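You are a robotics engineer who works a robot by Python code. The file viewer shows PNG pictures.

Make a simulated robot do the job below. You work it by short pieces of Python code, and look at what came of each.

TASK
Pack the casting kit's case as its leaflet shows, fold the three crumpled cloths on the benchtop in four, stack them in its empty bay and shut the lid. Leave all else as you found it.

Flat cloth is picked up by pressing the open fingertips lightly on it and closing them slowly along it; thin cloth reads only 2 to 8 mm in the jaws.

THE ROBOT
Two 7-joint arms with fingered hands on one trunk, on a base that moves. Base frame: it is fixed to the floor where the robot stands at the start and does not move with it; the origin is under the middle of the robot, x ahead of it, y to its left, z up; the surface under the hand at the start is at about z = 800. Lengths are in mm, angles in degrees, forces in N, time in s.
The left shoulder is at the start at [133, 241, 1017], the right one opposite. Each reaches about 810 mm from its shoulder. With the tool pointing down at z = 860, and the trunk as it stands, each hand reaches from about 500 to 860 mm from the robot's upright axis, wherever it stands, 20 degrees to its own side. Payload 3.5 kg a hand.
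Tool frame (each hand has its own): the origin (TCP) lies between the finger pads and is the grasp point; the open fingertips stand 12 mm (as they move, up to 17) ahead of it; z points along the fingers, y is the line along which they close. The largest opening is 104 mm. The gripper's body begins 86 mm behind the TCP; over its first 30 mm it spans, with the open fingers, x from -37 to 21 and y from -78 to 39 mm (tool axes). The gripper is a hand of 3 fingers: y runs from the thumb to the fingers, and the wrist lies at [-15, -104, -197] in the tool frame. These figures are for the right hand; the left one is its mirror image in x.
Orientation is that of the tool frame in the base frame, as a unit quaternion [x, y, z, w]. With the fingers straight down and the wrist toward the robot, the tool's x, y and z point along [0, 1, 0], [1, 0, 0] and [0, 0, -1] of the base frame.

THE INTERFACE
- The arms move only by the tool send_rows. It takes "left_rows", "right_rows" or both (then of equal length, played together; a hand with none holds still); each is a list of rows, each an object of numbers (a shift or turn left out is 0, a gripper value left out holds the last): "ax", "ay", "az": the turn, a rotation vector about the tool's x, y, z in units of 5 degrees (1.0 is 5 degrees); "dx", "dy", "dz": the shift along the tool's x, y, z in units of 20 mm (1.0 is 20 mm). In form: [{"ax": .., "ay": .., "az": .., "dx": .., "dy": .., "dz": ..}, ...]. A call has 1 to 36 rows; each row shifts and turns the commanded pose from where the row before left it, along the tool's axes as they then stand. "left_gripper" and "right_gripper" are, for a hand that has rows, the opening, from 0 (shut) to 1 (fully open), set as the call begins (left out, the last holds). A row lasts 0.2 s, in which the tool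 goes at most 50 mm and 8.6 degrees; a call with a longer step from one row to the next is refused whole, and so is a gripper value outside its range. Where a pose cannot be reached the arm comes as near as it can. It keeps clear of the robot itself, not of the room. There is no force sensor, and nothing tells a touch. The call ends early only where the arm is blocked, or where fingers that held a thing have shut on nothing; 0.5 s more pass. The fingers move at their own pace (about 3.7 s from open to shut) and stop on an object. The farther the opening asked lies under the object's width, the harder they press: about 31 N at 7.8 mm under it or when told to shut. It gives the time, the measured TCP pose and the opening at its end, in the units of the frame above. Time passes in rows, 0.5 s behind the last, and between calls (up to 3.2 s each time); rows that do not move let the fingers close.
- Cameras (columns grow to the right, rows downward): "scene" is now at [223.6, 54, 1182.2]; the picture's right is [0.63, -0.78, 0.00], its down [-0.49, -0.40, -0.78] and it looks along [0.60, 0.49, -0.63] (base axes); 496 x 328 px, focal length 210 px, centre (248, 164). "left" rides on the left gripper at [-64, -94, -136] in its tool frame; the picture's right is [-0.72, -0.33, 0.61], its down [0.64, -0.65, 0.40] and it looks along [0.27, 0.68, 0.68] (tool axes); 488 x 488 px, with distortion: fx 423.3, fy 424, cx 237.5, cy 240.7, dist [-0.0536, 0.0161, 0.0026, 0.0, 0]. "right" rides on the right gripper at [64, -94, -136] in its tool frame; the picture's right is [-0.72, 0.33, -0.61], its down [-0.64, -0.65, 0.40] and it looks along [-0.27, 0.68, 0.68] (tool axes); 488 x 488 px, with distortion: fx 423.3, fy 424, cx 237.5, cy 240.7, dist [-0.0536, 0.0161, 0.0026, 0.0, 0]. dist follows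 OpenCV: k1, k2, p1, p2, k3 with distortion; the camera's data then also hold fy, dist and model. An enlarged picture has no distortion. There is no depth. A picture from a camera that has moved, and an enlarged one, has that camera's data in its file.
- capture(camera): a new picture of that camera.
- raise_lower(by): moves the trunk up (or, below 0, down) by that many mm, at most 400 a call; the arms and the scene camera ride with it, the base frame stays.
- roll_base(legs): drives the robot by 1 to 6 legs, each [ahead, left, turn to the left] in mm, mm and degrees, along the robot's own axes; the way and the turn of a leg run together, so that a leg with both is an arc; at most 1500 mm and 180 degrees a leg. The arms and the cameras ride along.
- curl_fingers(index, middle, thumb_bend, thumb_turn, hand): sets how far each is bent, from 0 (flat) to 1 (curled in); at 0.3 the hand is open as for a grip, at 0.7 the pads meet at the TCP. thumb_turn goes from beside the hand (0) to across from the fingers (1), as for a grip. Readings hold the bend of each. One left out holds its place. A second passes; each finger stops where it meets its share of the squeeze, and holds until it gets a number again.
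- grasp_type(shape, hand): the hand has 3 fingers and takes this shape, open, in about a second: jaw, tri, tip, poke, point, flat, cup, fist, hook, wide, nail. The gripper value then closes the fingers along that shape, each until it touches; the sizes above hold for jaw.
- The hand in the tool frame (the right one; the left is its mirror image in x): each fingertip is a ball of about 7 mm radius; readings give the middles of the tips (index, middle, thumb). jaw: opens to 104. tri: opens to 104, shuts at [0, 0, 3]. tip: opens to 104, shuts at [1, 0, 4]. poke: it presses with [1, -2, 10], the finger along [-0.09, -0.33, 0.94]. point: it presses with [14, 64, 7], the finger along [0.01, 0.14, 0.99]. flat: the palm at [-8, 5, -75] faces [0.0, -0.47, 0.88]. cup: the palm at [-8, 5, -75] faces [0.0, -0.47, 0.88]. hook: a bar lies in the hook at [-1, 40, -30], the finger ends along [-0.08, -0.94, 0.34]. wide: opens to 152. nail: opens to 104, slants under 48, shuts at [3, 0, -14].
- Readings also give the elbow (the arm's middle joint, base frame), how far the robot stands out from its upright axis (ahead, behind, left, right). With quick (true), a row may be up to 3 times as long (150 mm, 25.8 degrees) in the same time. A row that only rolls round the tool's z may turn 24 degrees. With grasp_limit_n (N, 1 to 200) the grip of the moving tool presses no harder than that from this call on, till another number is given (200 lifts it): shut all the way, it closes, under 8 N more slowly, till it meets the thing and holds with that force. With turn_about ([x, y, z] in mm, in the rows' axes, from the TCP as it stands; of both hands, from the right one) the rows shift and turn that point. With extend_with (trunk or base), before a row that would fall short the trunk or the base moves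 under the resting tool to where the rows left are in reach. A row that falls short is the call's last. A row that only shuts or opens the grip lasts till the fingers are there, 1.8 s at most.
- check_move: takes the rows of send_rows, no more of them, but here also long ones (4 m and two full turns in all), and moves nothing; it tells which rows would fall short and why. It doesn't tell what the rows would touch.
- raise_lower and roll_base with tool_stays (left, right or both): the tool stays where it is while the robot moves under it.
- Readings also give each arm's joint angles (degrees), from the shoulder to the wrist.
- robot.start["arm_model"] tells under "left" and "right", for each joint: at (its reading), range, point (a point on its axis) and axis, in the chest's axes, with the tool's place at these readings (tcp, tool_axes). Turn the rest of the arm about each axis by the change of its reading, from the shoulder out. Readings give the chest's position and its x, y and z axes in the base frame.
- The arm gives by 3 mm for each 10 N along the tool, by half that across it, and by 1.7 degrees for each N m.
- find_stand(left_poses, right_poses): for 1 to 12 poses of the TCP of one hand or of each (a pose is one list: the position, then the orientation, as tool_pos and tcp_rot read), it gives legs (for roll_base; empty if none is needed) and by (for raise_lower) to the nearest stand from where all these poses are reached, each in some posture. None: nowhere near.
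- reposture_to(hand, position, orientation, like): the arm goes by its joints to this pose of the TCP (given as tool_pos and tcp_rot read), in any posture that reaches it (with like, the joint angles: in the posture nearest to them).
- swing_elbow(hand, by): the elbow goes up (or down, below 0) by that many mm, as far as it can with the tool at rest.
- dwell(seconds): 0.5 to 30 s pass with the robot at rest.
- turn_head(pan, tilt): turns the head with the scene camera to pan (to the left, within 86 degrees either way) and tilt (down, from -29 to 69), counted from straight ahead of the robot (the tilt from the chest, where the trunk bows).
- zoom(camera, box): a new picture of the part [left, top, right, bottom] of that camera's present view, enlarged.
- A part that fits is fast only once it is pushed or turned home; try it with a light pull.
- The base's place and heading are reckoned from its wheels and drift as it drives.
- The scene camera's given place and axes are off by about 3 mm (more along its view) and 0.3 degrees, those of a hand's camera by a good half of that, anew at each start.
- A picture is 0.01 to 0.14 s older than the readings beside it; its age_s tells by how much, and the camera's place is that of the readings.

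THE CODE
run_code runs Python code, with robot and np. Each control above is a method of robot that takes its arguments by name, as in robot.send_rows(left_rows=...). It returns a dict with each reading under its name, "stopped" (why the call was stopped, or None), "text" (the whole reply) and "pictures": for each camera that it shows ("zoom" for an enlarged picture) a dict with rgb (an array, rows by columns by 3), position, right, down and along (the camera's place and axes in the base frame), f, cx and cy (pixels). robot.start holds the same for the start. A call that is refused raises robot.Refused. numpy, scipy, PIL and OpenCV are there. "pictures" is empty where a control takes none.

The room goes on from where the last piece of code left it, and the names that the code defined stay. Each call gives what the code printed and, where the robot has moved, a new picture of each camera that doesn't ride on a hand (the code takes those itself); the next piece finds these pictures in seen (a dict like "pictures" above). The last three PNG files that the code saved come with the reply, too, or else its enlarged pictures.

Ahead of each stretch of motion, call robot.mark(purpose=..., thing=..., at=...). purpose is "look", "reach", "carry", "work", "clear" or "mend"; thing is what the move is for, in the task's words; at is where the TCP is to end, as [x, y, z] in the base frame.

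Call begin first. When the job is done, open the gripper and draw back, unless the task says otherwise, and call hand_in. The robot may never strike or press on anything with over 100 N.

Request:
begin()

```text
The code runs in /workdir/runs/start0.
clock: 0.0
left_tool_pos: [359.3, 438.5, 1050.9]
left_tcp_rot: [0.707, 0.707, 0.0, 0.0]
left_opening: 103.7
left_shape: jaw
left_bend: [0.3, 0.3, 0.3, 0.97]
left_fingertips: [[-5.7, 58.4, 3.5], [10.5, 59.7, 3.6], [-0.2, -58.1, 2.1]]
left_joint angles: [-57.3, 81.2, 133.5, 120.7, 104.1, -106.0, 25.2]
left_elbow: [104.0, 542.0, 1030.0]
right_tool_pos: [464.7, 86.9, 1113.8]
right_tcp_rot: [0.707, 0.707, 0.0, 0.0]
right_opening: 103.7
right_shape: jaw
right_bend: [0.3, 0.3, 0.3, 0.97]
right_fingertips: [[5.0, 57.9, 3.0], [-10.9, 59.6, 3.5], [0.4, -59.2, 1.8]]
right_joint angles: [153.6, -3.0, -80.9, 78.7, -83.7, 100.0, -97.1]
right_elbow: [342.0, -196.0, 1232.0]
trunk travel left (down, up): [-117.0, 637.0]
robot x, y, heading: [1.9, -0.5, -0.2]
stands out: [540.0, 240.0, 610.0, 300.0]
chest position: [114.4, -0.0, 1023.2]
chest axes: [[0.9482, 0.0, -0.3178], [0.0, 1.0, 0.0], [0.3178, 0.0, 0.9482]]
head pan, tilt: [39.2, 39.1]
at 0 s; pictures: scene
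```

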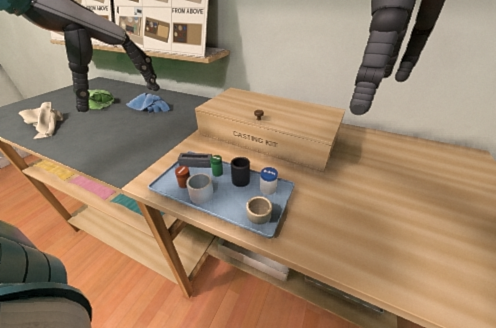

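```python
import numpy as np, json
from PIL import Image
print(robot.start.keys())
for k,v in robot.start.items():
    if k not in('pictures','text'): print(k, v)
def save(p,name,scale=1):
    im=Image.fromarray(np.asarray(p['rgb']).astype(np.uint8))
    if scale!=1: im=im.resize((int(im.width*scale),int(im.height*scale)),Image.LANCZOS)
    im.save(name)
r=robot.capture(camera='scene'); p=r['pictures']['scene']; print({k:v for k,v in p.items() if k!='rgb'})
save(p,'a.png',3)
z=robot.zoom(camera='scene',box=[90,0,230,70]); print({k:v for k,v in z['pictures']['zoom'].items() if k!='rgb'}, z['pictures']['zoom']['rgb'].shape); save(z['pictures']['zoom'],'b.png')
z=robot.zoom(camera='scene',box=[140,130,310,245]); save(z['pictures']['zoom'],'c.png')
```

```text
dict_keys(['stopped', 'text', 'clock', 'left_tool_pos', 'left_tcp_rot', 'left_opening', 'left_shape', 'left_bend', 'left_fingertips', 'left_joint angles', 'left_elbow', 'right_tool_pos', 'right_tcp_rot', 'right_opening', 'right_shape', 'right_bend', 'right_fingertips', 'right_joint angles', 'right_elbow', 'trunk travel left (down, up)', 'robot x, y, heading', 'stands out', 'chest position', 'chest axes', 'head pan, tilt', 'pictures', 'arm_model'])
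stopped None
clock 0.0
left_tool_pos [359.3, 438.5, 1050.9]
left_tcp_rot [0.707, 0.707, 0.0, 0.0]
left_opening 103.7
left_shape jaw
left_bend [0.3, 0.3, 0.3, 0.97]
left_fingertips [[-5.7, 58.4, 3.5], [10.5, 59.7, 3.6], [-0.2, -58.1, 2.1]]
left_joint angles [-57.3, 81.2, 133.5, 120.7, 104.1, -106.0, 25.2]
left_elbow [104.0, 542.0, 1030.0]
right_tool_pos [464.7, 86.9, 1113.8]
right_tcp_rot [0.707, 0.707, 0.0, 0.0]
right_opening 103.7
right_shape jaw
right_bend [0.3, 0.3, 0.3, 0.97]
right_fingertips [[5.0, 57.9, 3.0], [-10.9, 59.6, 3.5], [0.4, -59.2, 1.8]]
right_joint angles [153.6, -3.0, -80.9, 78.7, -83.7, 100.0, -97.1]
right_elbow [342.0, -196.0, 1232.0]
trunk travel left (down, up) [-117.0, 637.0]
robot x, y, heading [1.9, -0.5, -0.2]
stands out [540.0, 240.0, 610.0, 300.0]
chest position [114.4, -0.0, 1023.2]
chest axes [[0.9482, 0.0, -0.3178], [0.0, 1.0, 0.0], [0.3178, 0.0, 0.9482]]
head pan, tilt [39.2, 39.1]
arm_model {'left': {'at': [-57.35, 81.18, 133.53, 120.74, 104.09, -105.99, 25.2], 'range': [[-66.0, 170.0], [-23.0, 147.0], [-147.0, 147.0], [2.0, 144.0], [-164.0, 164.0], [-115.0, 115.0], [-172.0, 172.0]], 'point': [[20.0, 173.5, 0.0], [20.0, 240.5, 0.0], [8.3, 329.9, -7.5], [-12.3, 541.7, 2.8], [11.6, 531.3, 92.7], [61.8, 453.8, 258.0], [107.1, 453.7, 226.8]], 'axis': [[0.0, -1.0, 0.0], [0.5395, 0.0, -0.842], [0.1291, -0.9882, 0.0827], [0.9642, 0.1056, -0.2433], [-0.2652, 0.4095, -0.8729], [-0.2419, -0.9046, -0.3509], [-0.8242, 0.0007, 0.5663]], 'slides': [False, False, False, False, False, False, False], 'tcp': [223.4, 438.5, 104.1], 'tool_axes': [[0.0009, 1.0, 0.0], [0.9483, -0.0009, 0.3174], [0.3174, -0.0003, -0.9483]]}, 'right': {'at': [153.62, -3.03, -80.86, 78.65, -83.67, 100.03, -97.09], 'range': [[-66.0, 170.0], [-23.0, 147.0], [-147.0, 147.0], [2.0, 144.0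], [-164.0, 164.0], [-115.0, 115.0], [-172.0, 172.0]], 'point': [[20.0, -173.5, 0.0], [20.0, -240.5, 0.0], [60.2, -235.7, 80.9], [149.1, -196.3, 270.5], [155.8, -113.3, 313.3], [141.7, 71.7, 351.1], [187.0, 71.7, 319.9]], 'axis': [[0.0, -1.0, 0.0], [0.8958, 0.0, -0.4444], [0.4437, 0.0528, 0.8946], [-0.8807, -0.1586, 0.4462], [-0.0749, 0.977, 0.1994], [-0.5619, 0.1239, -0.8179], [0.8243, 0.0005, -0.5662]], 'slides': [False, False, False, False, False, False, False], 'tcp': [303.3, 86.9, 197.2], 'tool_axes': [[-0.0002, 1.0, 0.0007], [0.9482, -0.0001, 0.3175], [0.3175, 0.0007, -0.9482]]}}
{'position': array([ 223.6,   54. , 1182.2]), 'right': array([ 0.6316, -0.7753,  0.    ]), 'down': array([-0.4889, -0.3983, -0.7761]), 'along': array([ 0.6017,  0.4902, -0.6306]), 'f': 210.3, 'cx': 248.0, 'cy': 164.0, 'age_s': 0.039}
{'position': array([ 223.6,   54. , 1182.2]), 'right': array([ 0.6316, -0.7753,  0.    ]), 'down': array([-0.4889, -0.3983, -0.7761]), 'along': array([ 0.6017,  0.4902, -0.6306]), 'f': 745.0, 'cx': 559.8, 'cy': 581.0, 'age_s': 0.039} (328, 496, 3)
at 0 s; pictures: a.png, b.png, c.png
```

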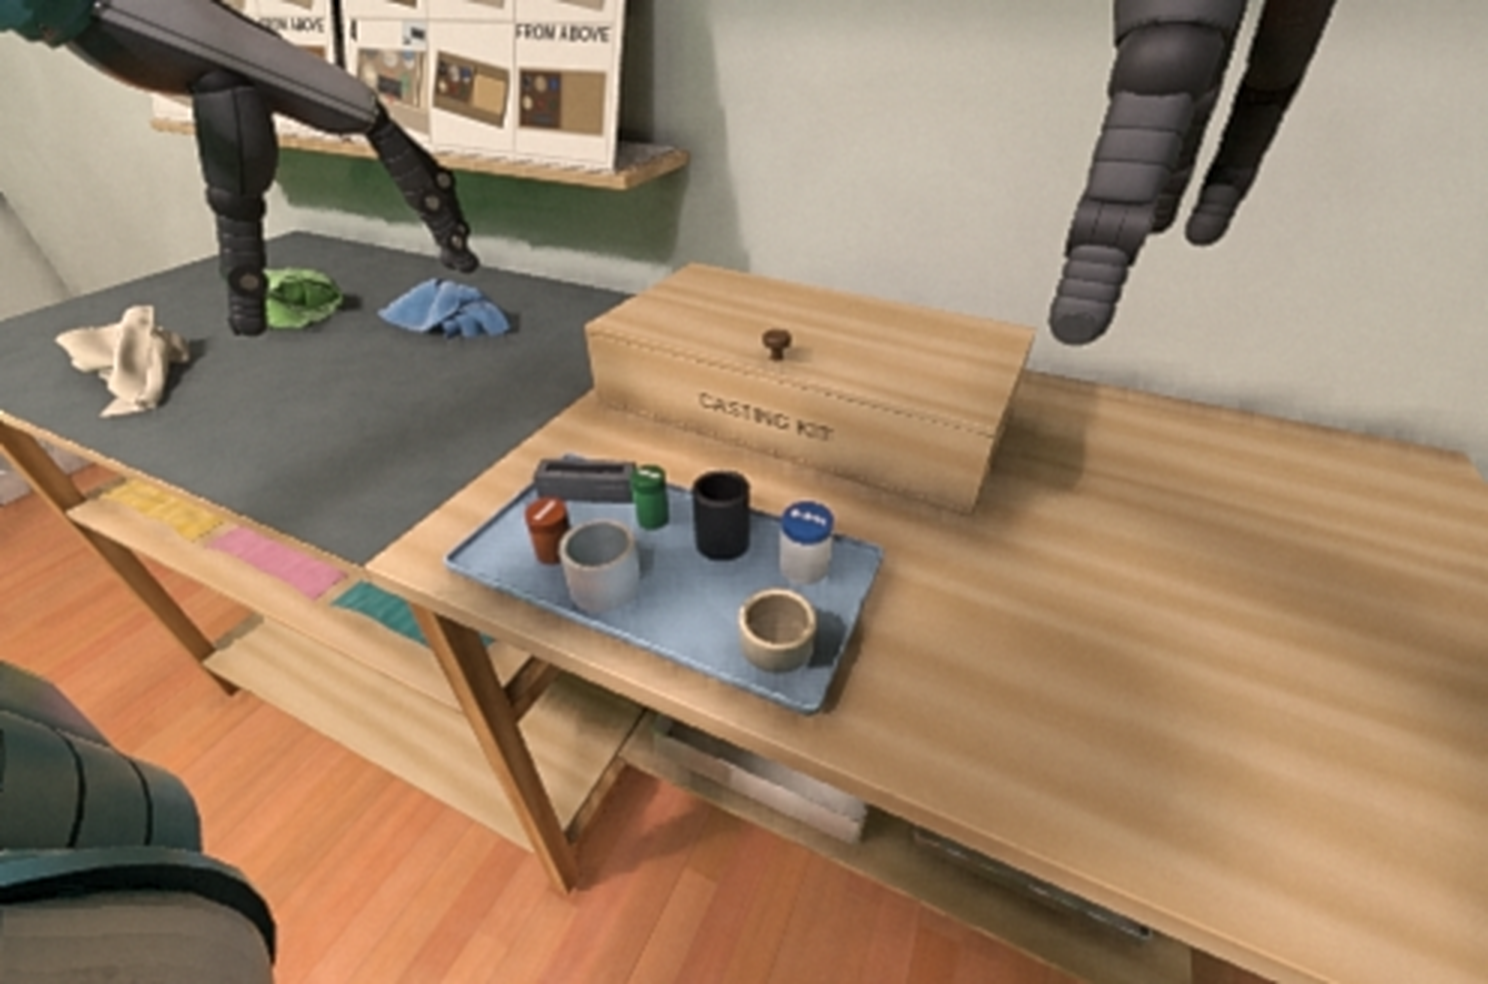

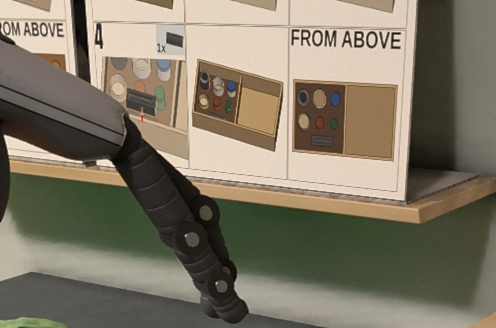

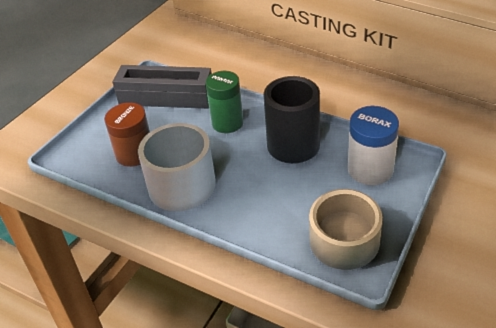

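```python
p_l=robot.capture(camera='left')['pictures']['left']; p_r=robot.capture(camera='right')['pictures']['right']
scene0=p
im=np.concatenate([p_l['rgb'],p_r['rgb']],1); Image.fromarray(im).resize((1464,732),Image.LANCZOS).save('a.png')
print({k:v for k,v in p_l.items() if k!='rgb'})
robot.mark(purpose='look',thing='leaflet',at=[359,438,1051])
r=robot.turn_head(pan=50,tilt=8)
print(r['text'])
p=robot.capture(camera='scene')['pictures']['scene']; save(p,'b.png',3)
```

```text
{'position': array([ 264.6,  374.3, 1185.8]), 'right': array([-0.3269, -0.7191, -0.6131]), 'down': array([-0.6534,  0.6407, -0.4031]), 'along': array([ 0.6828,  0.2688, -0.6794]), 'f': 423.3, 'cx': 237.5, 'cy': 240.7, 'fy': 424.0, 'dist': array([-0.0536,  0.0161,  0.0026,  0.    ,  0.    ]), 'model': 'radial', 'age_s': 0.044}
clock: 1.4
left_tool_pos: [359.3, 438.5, 1050.9]
left_tcp_rot: [0.708, 0.706, 0.0, 0.0]
left_opening: 103.7
left_shape: jaw
left_bend: [0.3, 0.3, 0.3, 0.97]
left_fingertips: [[-5.7, 58.4, 3.5], [10.5, 59.7, 3.6], [-0.2, -58.1, 2.1]]
left_joint angles: [-57.3, 81.2, 133.5, 120.7, 104.1, -106.0, 25.2]
left_elbow: [104.0, 542.0, 1030.0]
right_tool_pos: [464.7, 86.9, 1113.8]
right_tcp_rot: [0.707, 0.707, 0.0, 0.0]
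right_opening: 103.7
right_shape: jaw
right_bend: [0.3, 0.3, 0.3, 0.97]
right_fingertips: [[5.0, 57.9, 3.0], [-10.9, 59.6, 3.5], [0.4, -59.2, 1.8]]
right_joint angles: [153.6, -3.0, -80.9, 78.7, -83.7, 100.0, -97.1]
right_elbow: [342.0, -196.0, 1232.0]
trunk travel left (down, up): [-117.0, 637.0]
robot x, y, heading: [1.9, -0.5, -0.2]
stands out: [540.0, 240.0, 610.0, 300.0]
chest position: [114.4, -0.0, 1023.2]
chest axes: [[0.9482, 0.0, -0.3178], [0.0, 1.0, 0.0], [0.3178, 0.0, 0.9482]]
head pan, tilt: [50.1, 8.0]
at 1 s; pictures: scene, a.png, b.png
```

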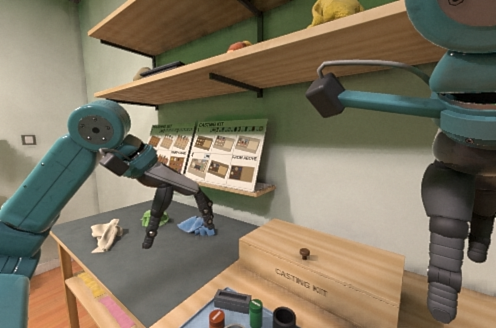

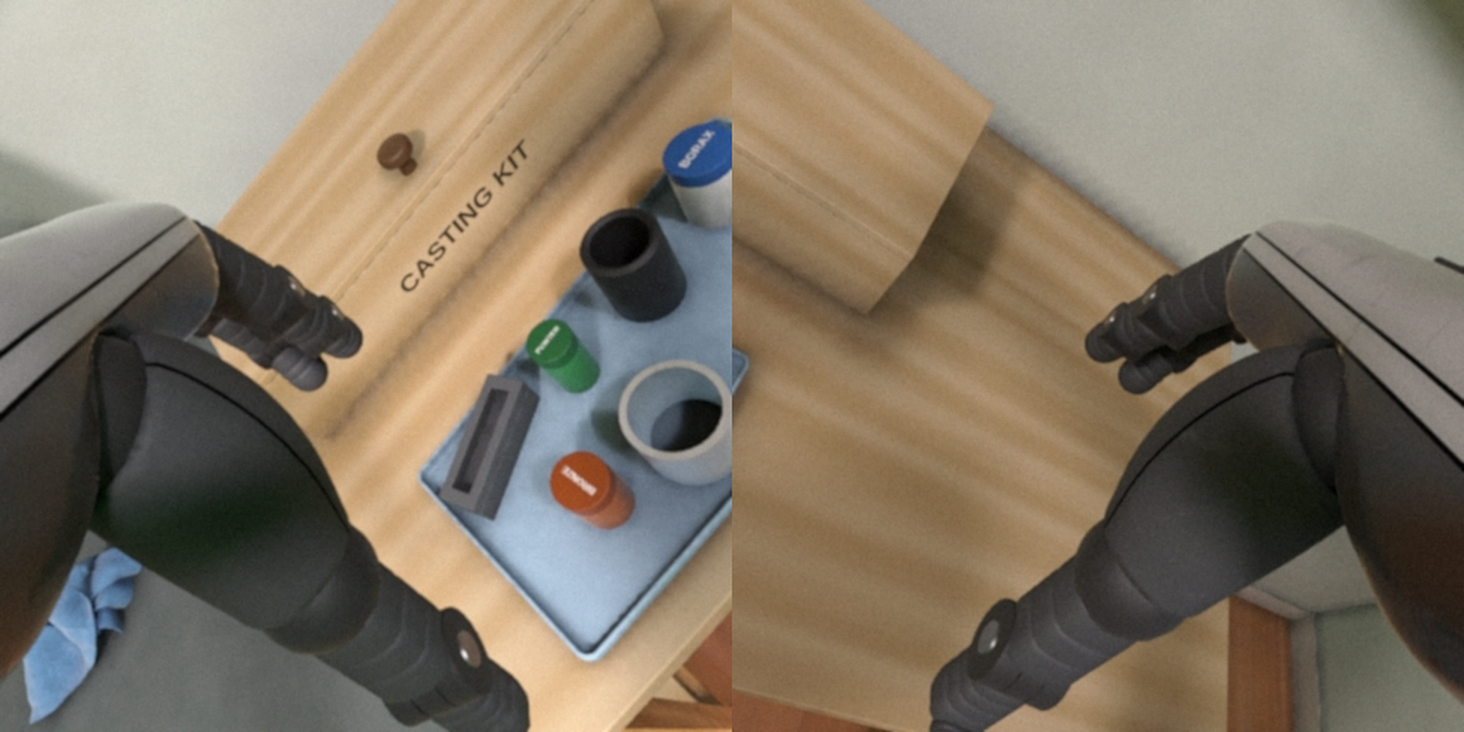

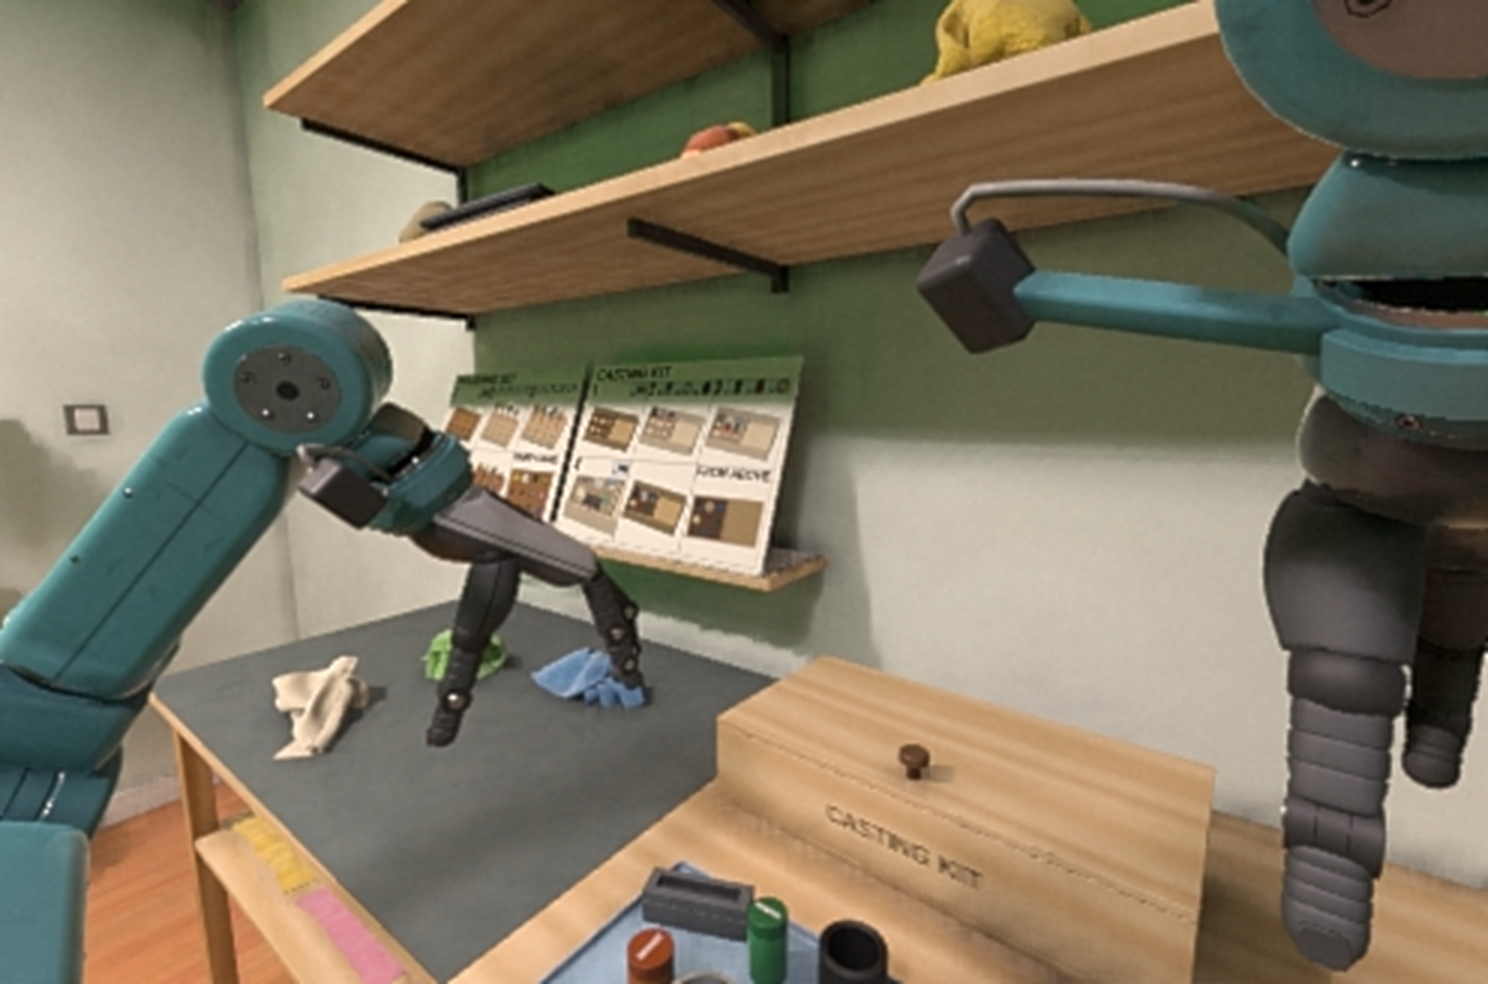

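```python
scene1=p
def zoom(cam,box,name=None,scale=2):
    z=robot.zoom(camera=cam,box=box)['pictures']['zoom']
    if name: save(z,name,scale)
    return z
z1=zoom('scene',[178,112,278,196],'a.png',3)
z2=zoom('scene',[190,116,272,160],'b.png',3)
z3=zoom('scene',[182,148,264,196],'c.png',3)
```

```text
at 1 s; pictures: a.png, b.png, c.png
```

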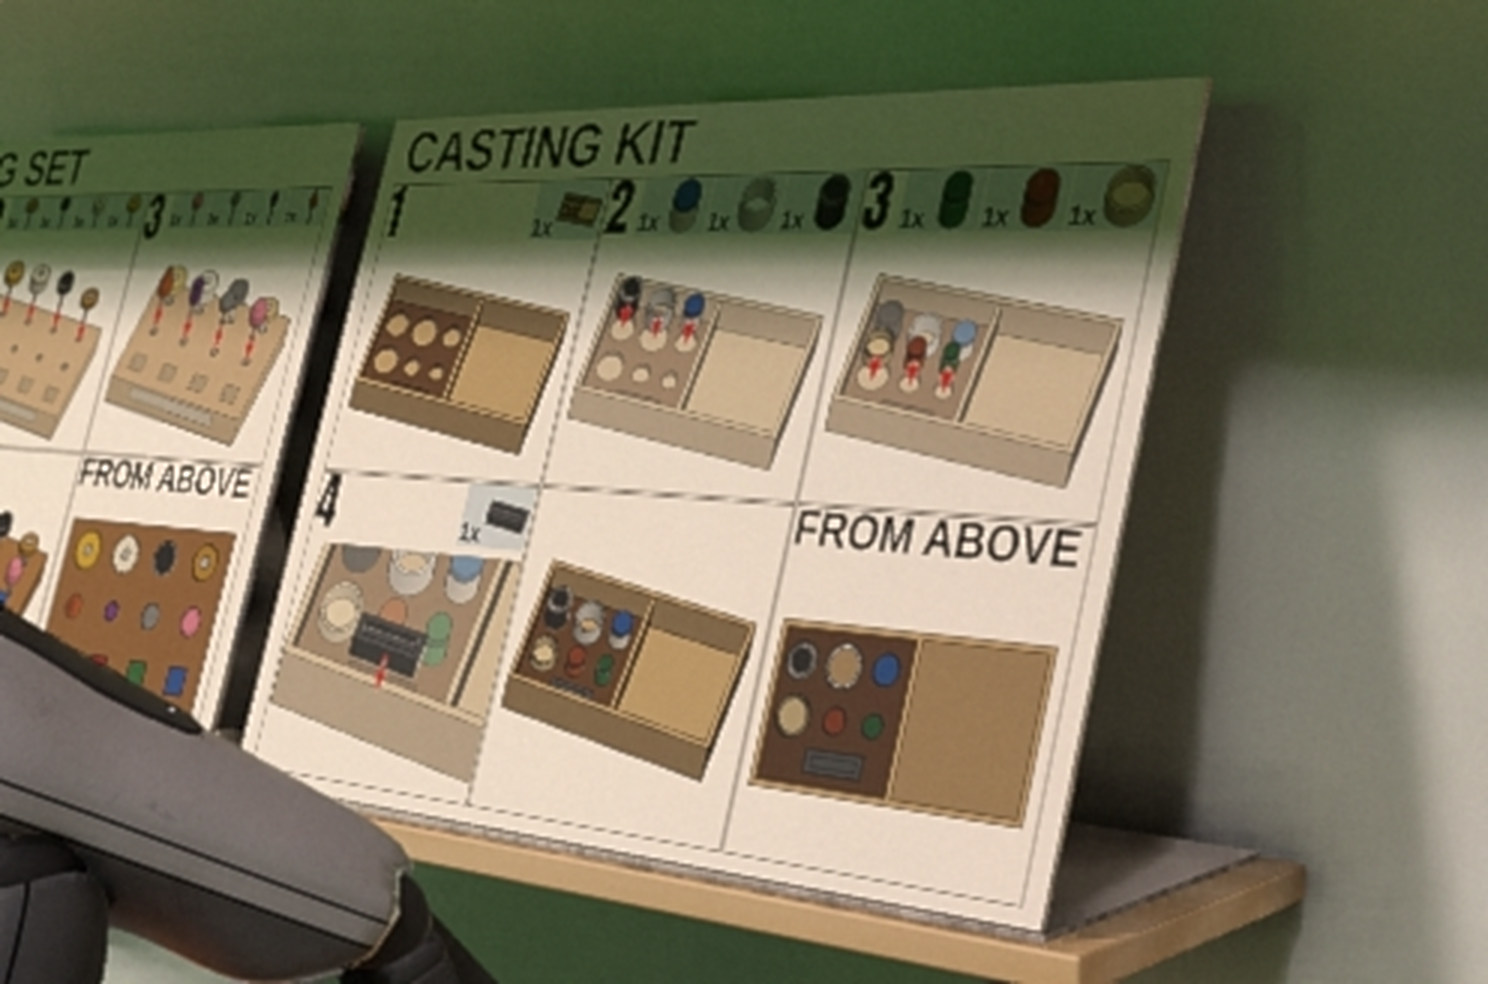

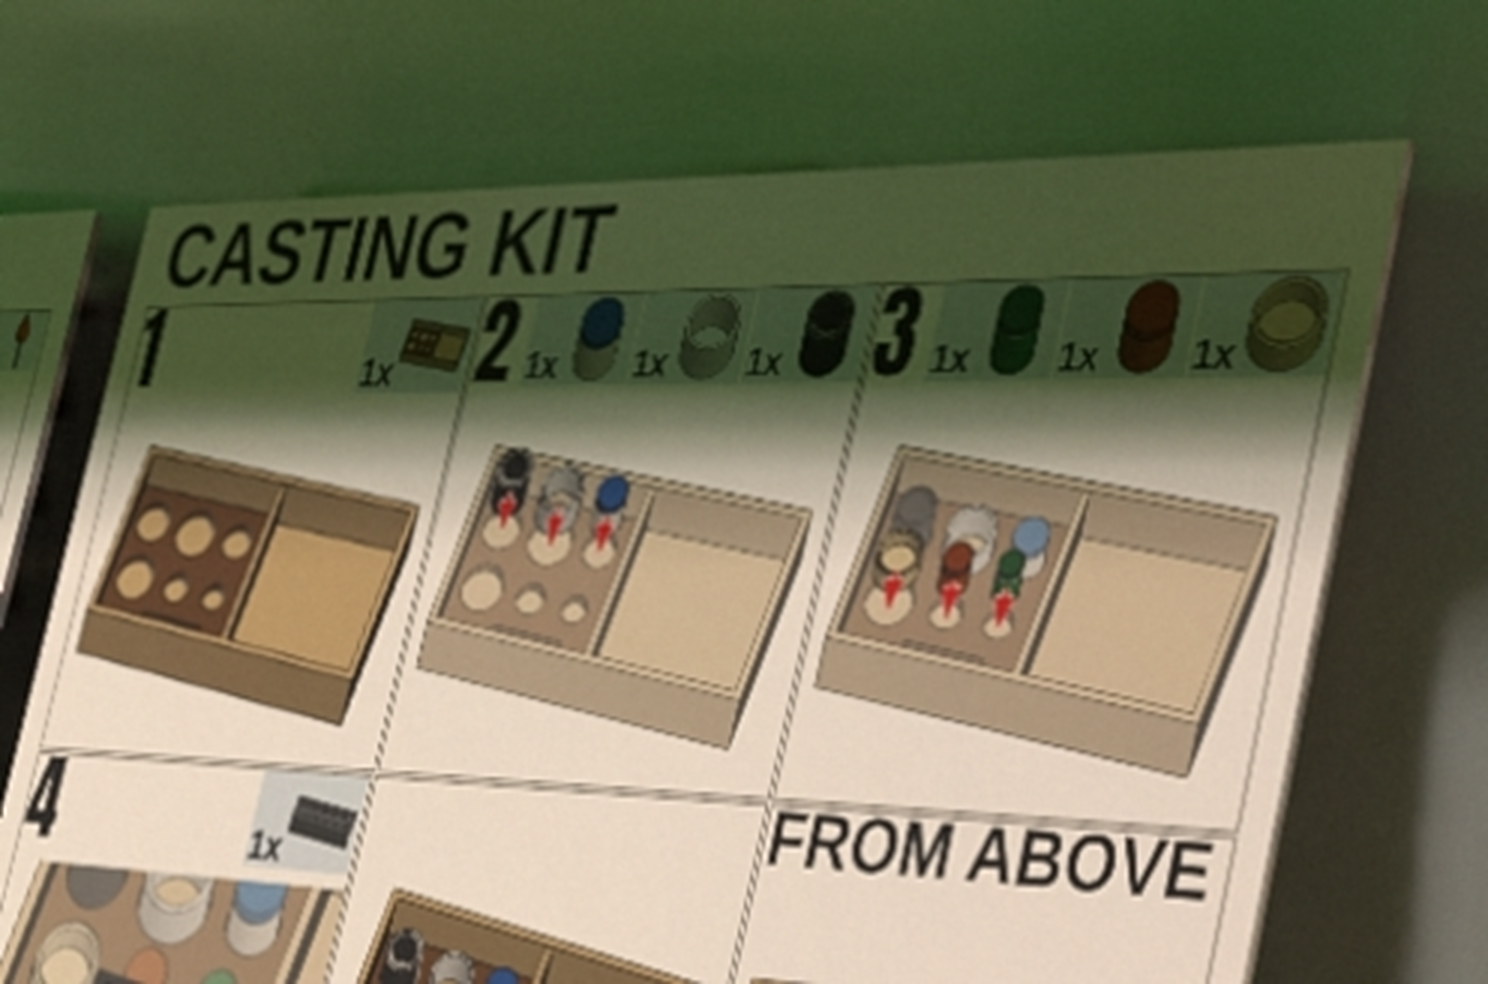

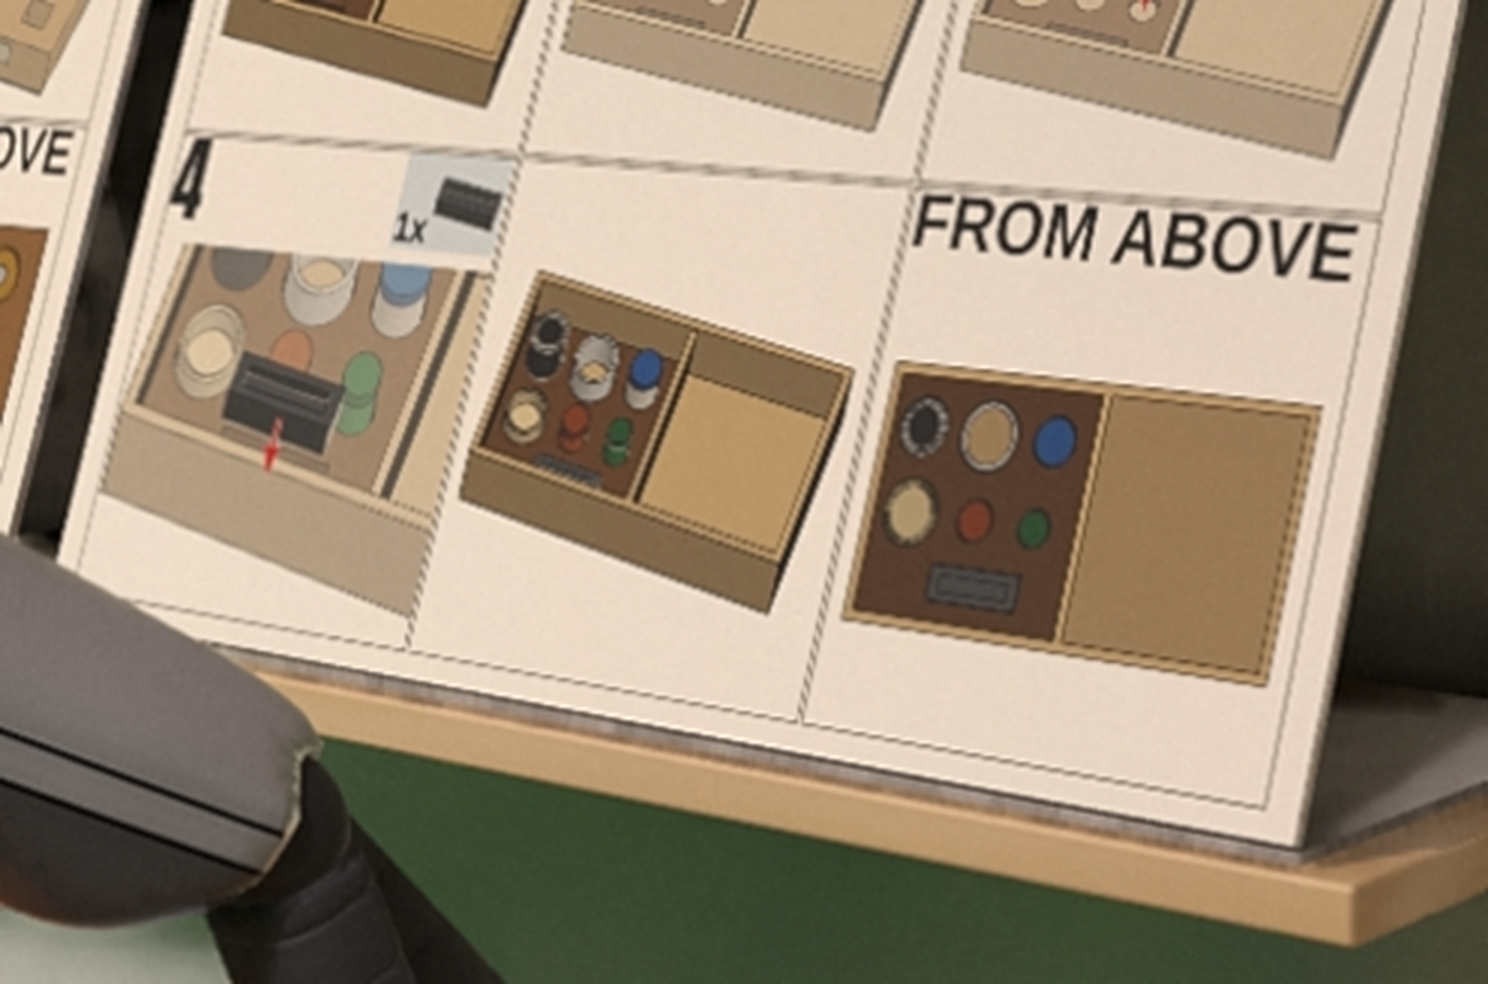

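```python
import cv2
from scipy.spatial.transform import Rotation as Rot, Slerp
from PIL import ImageDraw
np.set_printoptions(precision=1,suppress=True,linewidth=150)
def ray(c,u,v):
    x=(u-c['cx'])/c['f']; y=(v-c['cy'])/c.get('fy',c['f'])
    if c.get('dist') is not None:
        K=np.array([[c['f'],0,c['cx']],[0,c.get('fy',c['f']),c['cy']],[0,0,1]])
        x,y=cv2.undistortPoints(np.array([[[u,v]]],float),K,np.array(c['dist'],float))[0,0]
    d=x*np.array(c['right'])+y*np.array(c['down'])+np.array(c['along'])
    return np.array(c['position'],float),d/np.linalg.norm(d)
def hit(c,u,v,z):
    o,d=ray(c,u,v); return o+d*(z-o[2])/d[2]
def proj(c,P):
    P=np.asarray(P,float); q=P-np.array(c['position'])
    X=q@np.array(c['right']);Y=q@np.array(c['down']);Z=q@np.array(c['along'])
    Z=np.where(Z<1,np.nan,Z)
    x=X/Z;y=Y/Z
    if c.get('dist') is not None:
        k1,k2,p1,p2,k3=c['dist']; r2=x*x+y*y; s=1+k1*r2+k2*r2*r2
        x,y=x*s+2*p1*x*y+p2*(r2+2*x*x), y*s+p1*(r2+2*y*y)+2*p2*x*y
    return np.stack([c['cx']+c['f']*x,c['cy']+c.get('fy',c['f'])*y],-1)
def tri(*obs):
    A=np.zeros((3,3));b=np.zeros(3);R=[]
    for c,u,v in obs:
        o,d=ray(c,u,v);M=np.eye(3)-np.outer(d,d);A+=M;b+=M@o;R.append((o,M))
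    P=np.linalg.solve(A,b); return P,[round(float(np.linalg.norm(M@(P-o))),1) for o,M in R]
def up(u,v,s): return ((u+.5)/s-.5,(v+.5)/s-.5)
for n,a,b in [('knob',(776,338),(397,149)),('borax',(808,519),(700,148)),('green',(648,474),(547,342)),('red',(546,511),(579,481)),('black',(721,487),(616,240)),('flask',(598,545),(675,410)),('caseFRbot',(975,513),(663,50)),('caseFLbot',(597,402),(325,441)),('trayFL',(446,560),(590,659))]:
    print(n,tri((scene0,*up(*a,3)),(p_l,*up(*b,1.5))))
for n,a,b in [('caseBRtop',(1035,330),(996-732,104)),('FRtop',(995,428),(916-732,255)),('FRbot',(975,513),(868-732,313))]:
    print(n,tri((scene0,*up(*a,3)),(p_r,*up(*b,1.5))))
for n,a in [('tabFL',(366,568)),('tabF2',(1340,982)),('tabBR',(1465,453)),('tabB',(1032,372)),('matBL',(297,231)),('matB',(630,293)),('matF',(0,412)),('white',(130,370)),('green',(300,310)),('blue',(450,320))]:
    print(n,hit(scene0,*up(*a,3),800))
```

```text
knob (array([665.2, 377.3, 922.6]), [1.4, 1.4])
borax (array([533.7, 245.3, 861.9]), [1.1, 1.1])
green (array([500.2, 386.6, 856.4]), [1.6, 1.6])
red (array([419.3, 421.2, 850.5]), [1.5, 1.5])
black (array([516. , 317.5, 868.1]), [0.8, 0.8])
flask (array([419.6, 358.5, 850.2]), [1.7, 1.7])
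caseFRbot (array([694.6, 167.8, 797.9]), [5.0, 5.0])
caseFLbot (array([603.4, 584.6, 804.1]), [1.6, 1.6])
trayFL (array([351.9, 477.7, 811.6]), [1.8, 1.8])
caseBRtop (array([889.4, 208.7, 901. ]), [0.1, 0.1])
FRtop (array([682.7, 167.4, 902.4]), [0.6, 0.6])
FRbot (array([685.8, 166. , 810.3]), [1.7, 1.7])
tabFL [310.4 534.4 800. ]
tabF2 [ 477.5 -116.5  800. ]
tabBR [1113.4 -188.8  800. ]
tabB [1003.3  223.7  800. ]
matBL [ 665.2 1549.3  800. ]
matB [861.2 807.1 800. ]
matF [ 165.  1102.7  800. ]
white [ 288.5 1109.5  800. ]
green [ 504.5 1140.4  800. ]
blue [626.5 934.  800. ]
at 1 s; pictures: none, as the robot has not moved
```

```python
AM=robot.start['arm_model']
def fk_chest(h,q):
    m=AM[h]; R=np.eye(3); t=np.zeros(3); pts=[];axs=[]
    for i in range(7):
        p=np.array(m['point'][i]); a=np.array(m['axis'][i]); a=a/np.linalg.norm(a)
        pts.append(R@p+t); axs.append(R@a)
        Ri=Rot.from_rotvec(a*np.radians(q[i]-m['at'][i])).as_matrix()
        t=R@(p-Ri@p)+t; R=R@Ri
    return R@np.array(m['tcp'])+t, R@np.array(m['tool_axes']).T, np.array(pts),np.array(axs)
for h in('left','right'):
    P,R,pts,axs=fk_chest(h,[0,0,0,0,0,0,0]); print(h,P);print(np.round(R,2).tolist());print(pts);print(np.round(axs,2).tolist())
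D=[0.707,0.707,0,0]
print(robot.find_stand(left_poses=[[420,420,850]+D,[800,540,860]+D,[650,480,860]+D,[530,245,850]+D])['text'])
print(robot.check_move(left_rows=[dict(dz=5)])['text'])
print([a for a in dir(robot) if not a.startswith('_')])
```

```text
left [ -15.4  225.2 -800.3]
[[0.0, 0.8, -0.6], [1.0, -0.0, -0.0], [-0.0, -0.6, -0.8]]
[[  20.   173.5    0. ]
 [  20.   240.5    0. ]
 [  20.   240.5  -90.5]
 [  48.7  240.5 -301.6]
 [  19.9  240.4 -390.6]
 [  19.9  240.4 -580. ]
 [  19.9  240.3 -635. ]]
[[0.0, -1.0, 0.0], [1.0, 0.0, -0.0], [0.0, -0.0, 1.0], [-0.0, -1.0, -0.0], [0.0, 0.0, 1.0], [-0.0, -1.0, 0.0], [0.0, 0.0, 1.0]]
right [ -15.3 -225.5 -800.4]
[[-0.0, 0.8, -0.6], [1.0, 0.0, 0.0], [0.0, -0.6, -0.8]]
[[  20.  -173.5    0. ]
 [  20.  -240.5    0. ]
 [  19.9 -240.5  -90.5]
 [  48.6 -240.5 -301.6]
 [  19.9 -240.6 -390.7]
 [  20.  -240.5 -580.1]
 [  20.  -240.6 -635.1]]
[[0.0, -1.0, 0.0], [-1.0, 0.0, 0.0], [-0.0, -0.0, -1.0], [0.0, -1.0, 0.0], [0.0, -0.0, -1.0], [0.0, -1.0, -0.0], [0.0, 0.0, -1.0]]
legs: [[225.0, 225.0, 0.0], [0.0, 0.0, -15.0]]
by: 300.0
every row is in reach
left fingertips at the last pose, as now bent (base frame): [[417.0, 432.0, 948.0], [418.0, 449.0, 947.0], [300.0, 439.0, 949.0]]
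['Refused', 'start']
at 1 s; pictures: scene
```

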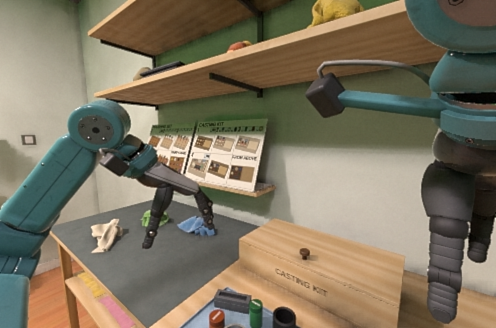

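```python
robot.mark(purpose='look',thing='room for the base at the bench',at=[359,438,1051])
r=robot.turn_head(pan=25,tilt=62)
scene2=robot.capture(camera='scene')['pictures']['scene']; save(scene2,'a.png',3)
print({k:v for k,v in scene2.items() if k!='rgb'})
def ortho(c,z,xr,yr,res=1.0,grid=50,name=None,ret=False):
    # x up, y to the left
    xs=np.arange(xr[1],xr[0],-res); ys=np.arange(yr[1],yr[0],-res)
    X,Y=np.meshgrid(xs,ys,indexing='ij'); P=np.stack([X,Y,np.full_like(X,z,dtype=float)],-1)
    cs=c if isinstance(c,list) else [c]
    out=np.zeros(X.shape+(3,),np.uint8)
    for cc in cs:
        uv=np.nan_to_num(proj(cc,P),nan=-99).astype(np.float32); H,W=cc['rgb'].shape[:2]
        im=cv2.remap(np.asarray(cc['rgb']).astype(np.uint8),uv[...,0],uv[...,1],cv2.INTER_CUBIC,borderMode=cv2.BORDER_REPLICATE)
        m=(uv[...,0]>=0)&(uv[...,0]<=W-1)&(uv[...,1]>=0)&(uv[...,1]<=H-1); out[m]=im[m]
    raw=out.copy()
    im=Image.fromarray(out); d=ImageDraw.Draw(im,'RGBA')
    if grid:
        for x in np.arange(np.ceil(xr[0]/grid)*grid,xr[1],grid):
            v=(xr[1]-x)/res; d.line([(0,v),(im.width,v)],fill=(255,255,0,70)); d.text((2,v-11),'%d'%x,fill=(255,255,0,255))
        for y in np.arange(np.ceil(yr[0]/grid)*grid,yr[1],grid):
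            u=(yr[1]-y)/res; d.line([(u,0),(u,im.height)],fill=(255,255,0,70)); d.text((u+2,2),'%d'%y,fill=(255,255,0,255))
    if name: im.save(name)
    return (im,raw) if ret else None
ortho(scene2,0,(-200,1000),(-600,1000),res=1.5,grid=100,name='b.png')
```

```text
{'position': array([ 215.5,   27.2, 1151.8]), 'right': array([ 0.4, -0.9,  0. ]), 'down': array([-0.8, -0.4, -0.5]), 'along': array([ 0.4,  0.2, -0.9]), 'f': 210.3, 'cx': 248.0, 'cy': 164.0, 'age_s': 0.023}
at 3 s; pictures: scene, a.png, b.png
```

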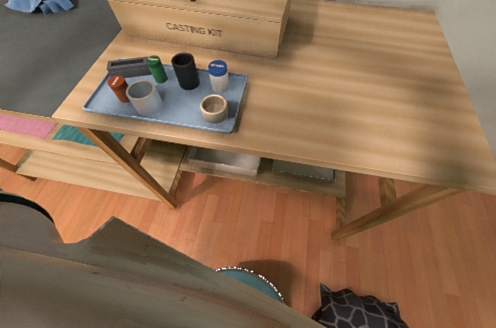

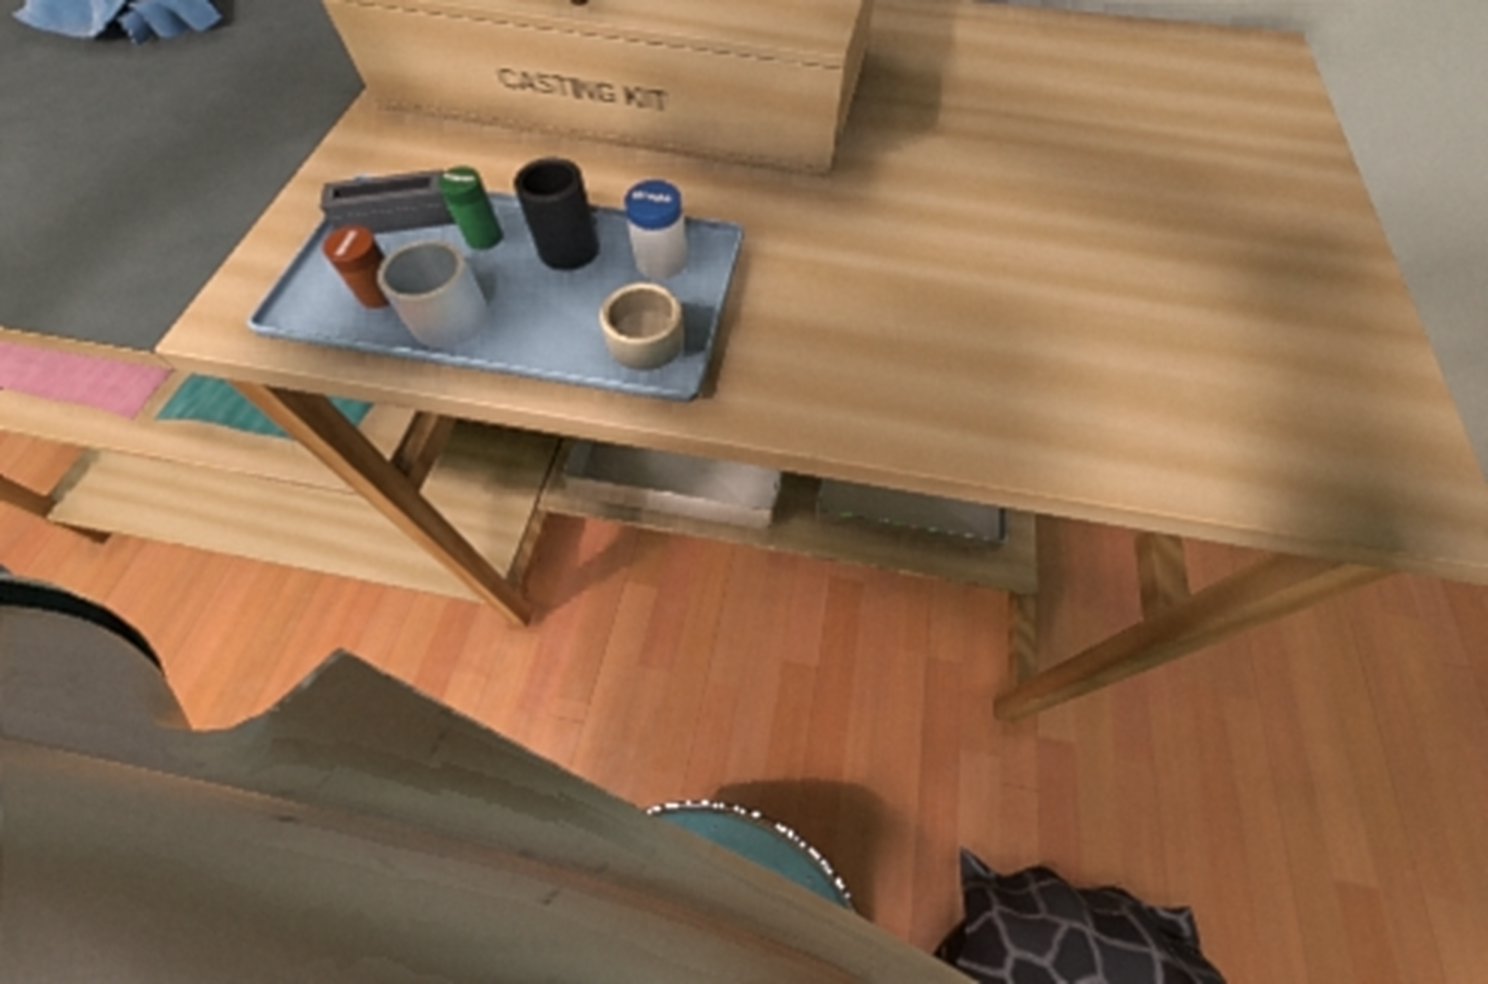

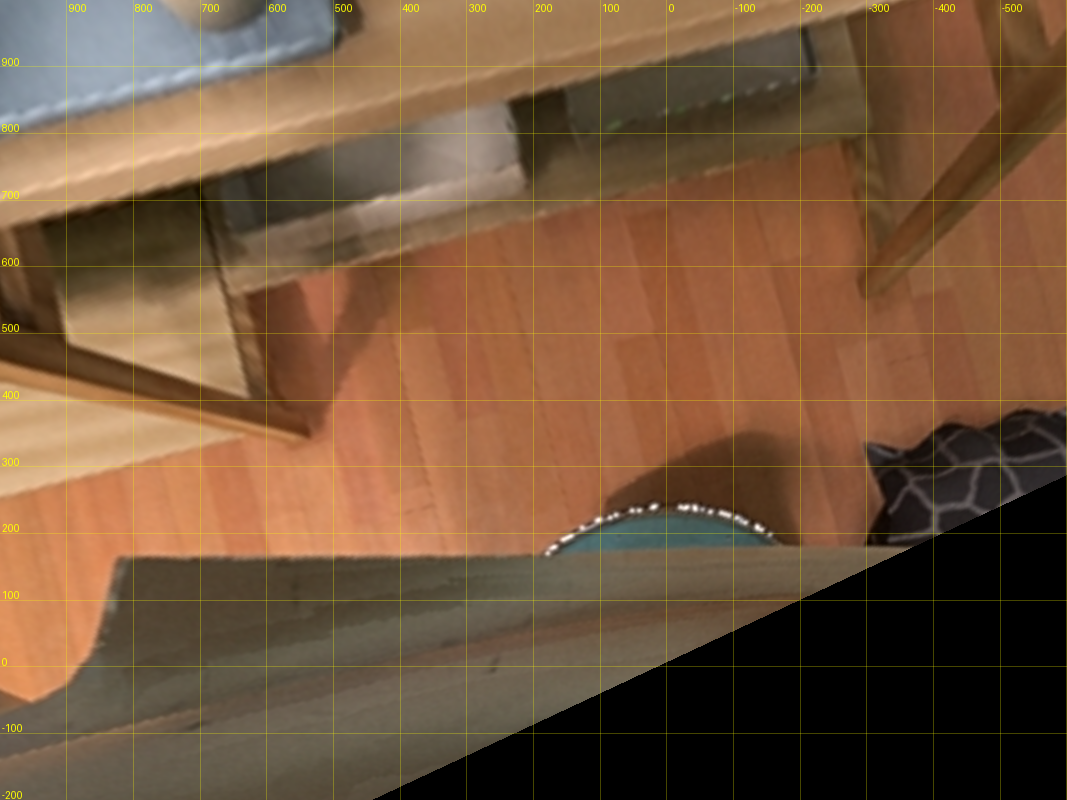

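```python
np.set_printoptions(precision=2,suppress=True,linewidth=150)
zt2=zoom('scene',[75,35,255,140],'a.png',3)
zl=zoom('left',[270,200,488,450],'b.png',2)
zl2=zoom('left',[330,60,488,280],'c.png',2)
print(zl['rgb'].shape,zl['f'],zl['cx'],zl['cy'],zl.keys())
```

```text
(488, 488, 3) 809.1 -12.9 79.8 dict_keys(['position', 'right', 'down', 'along', 'f', 'cx', 'cy', 'age_s', 'rgb'])
at 3 s; pictures: a.png, b.png, c.png
```

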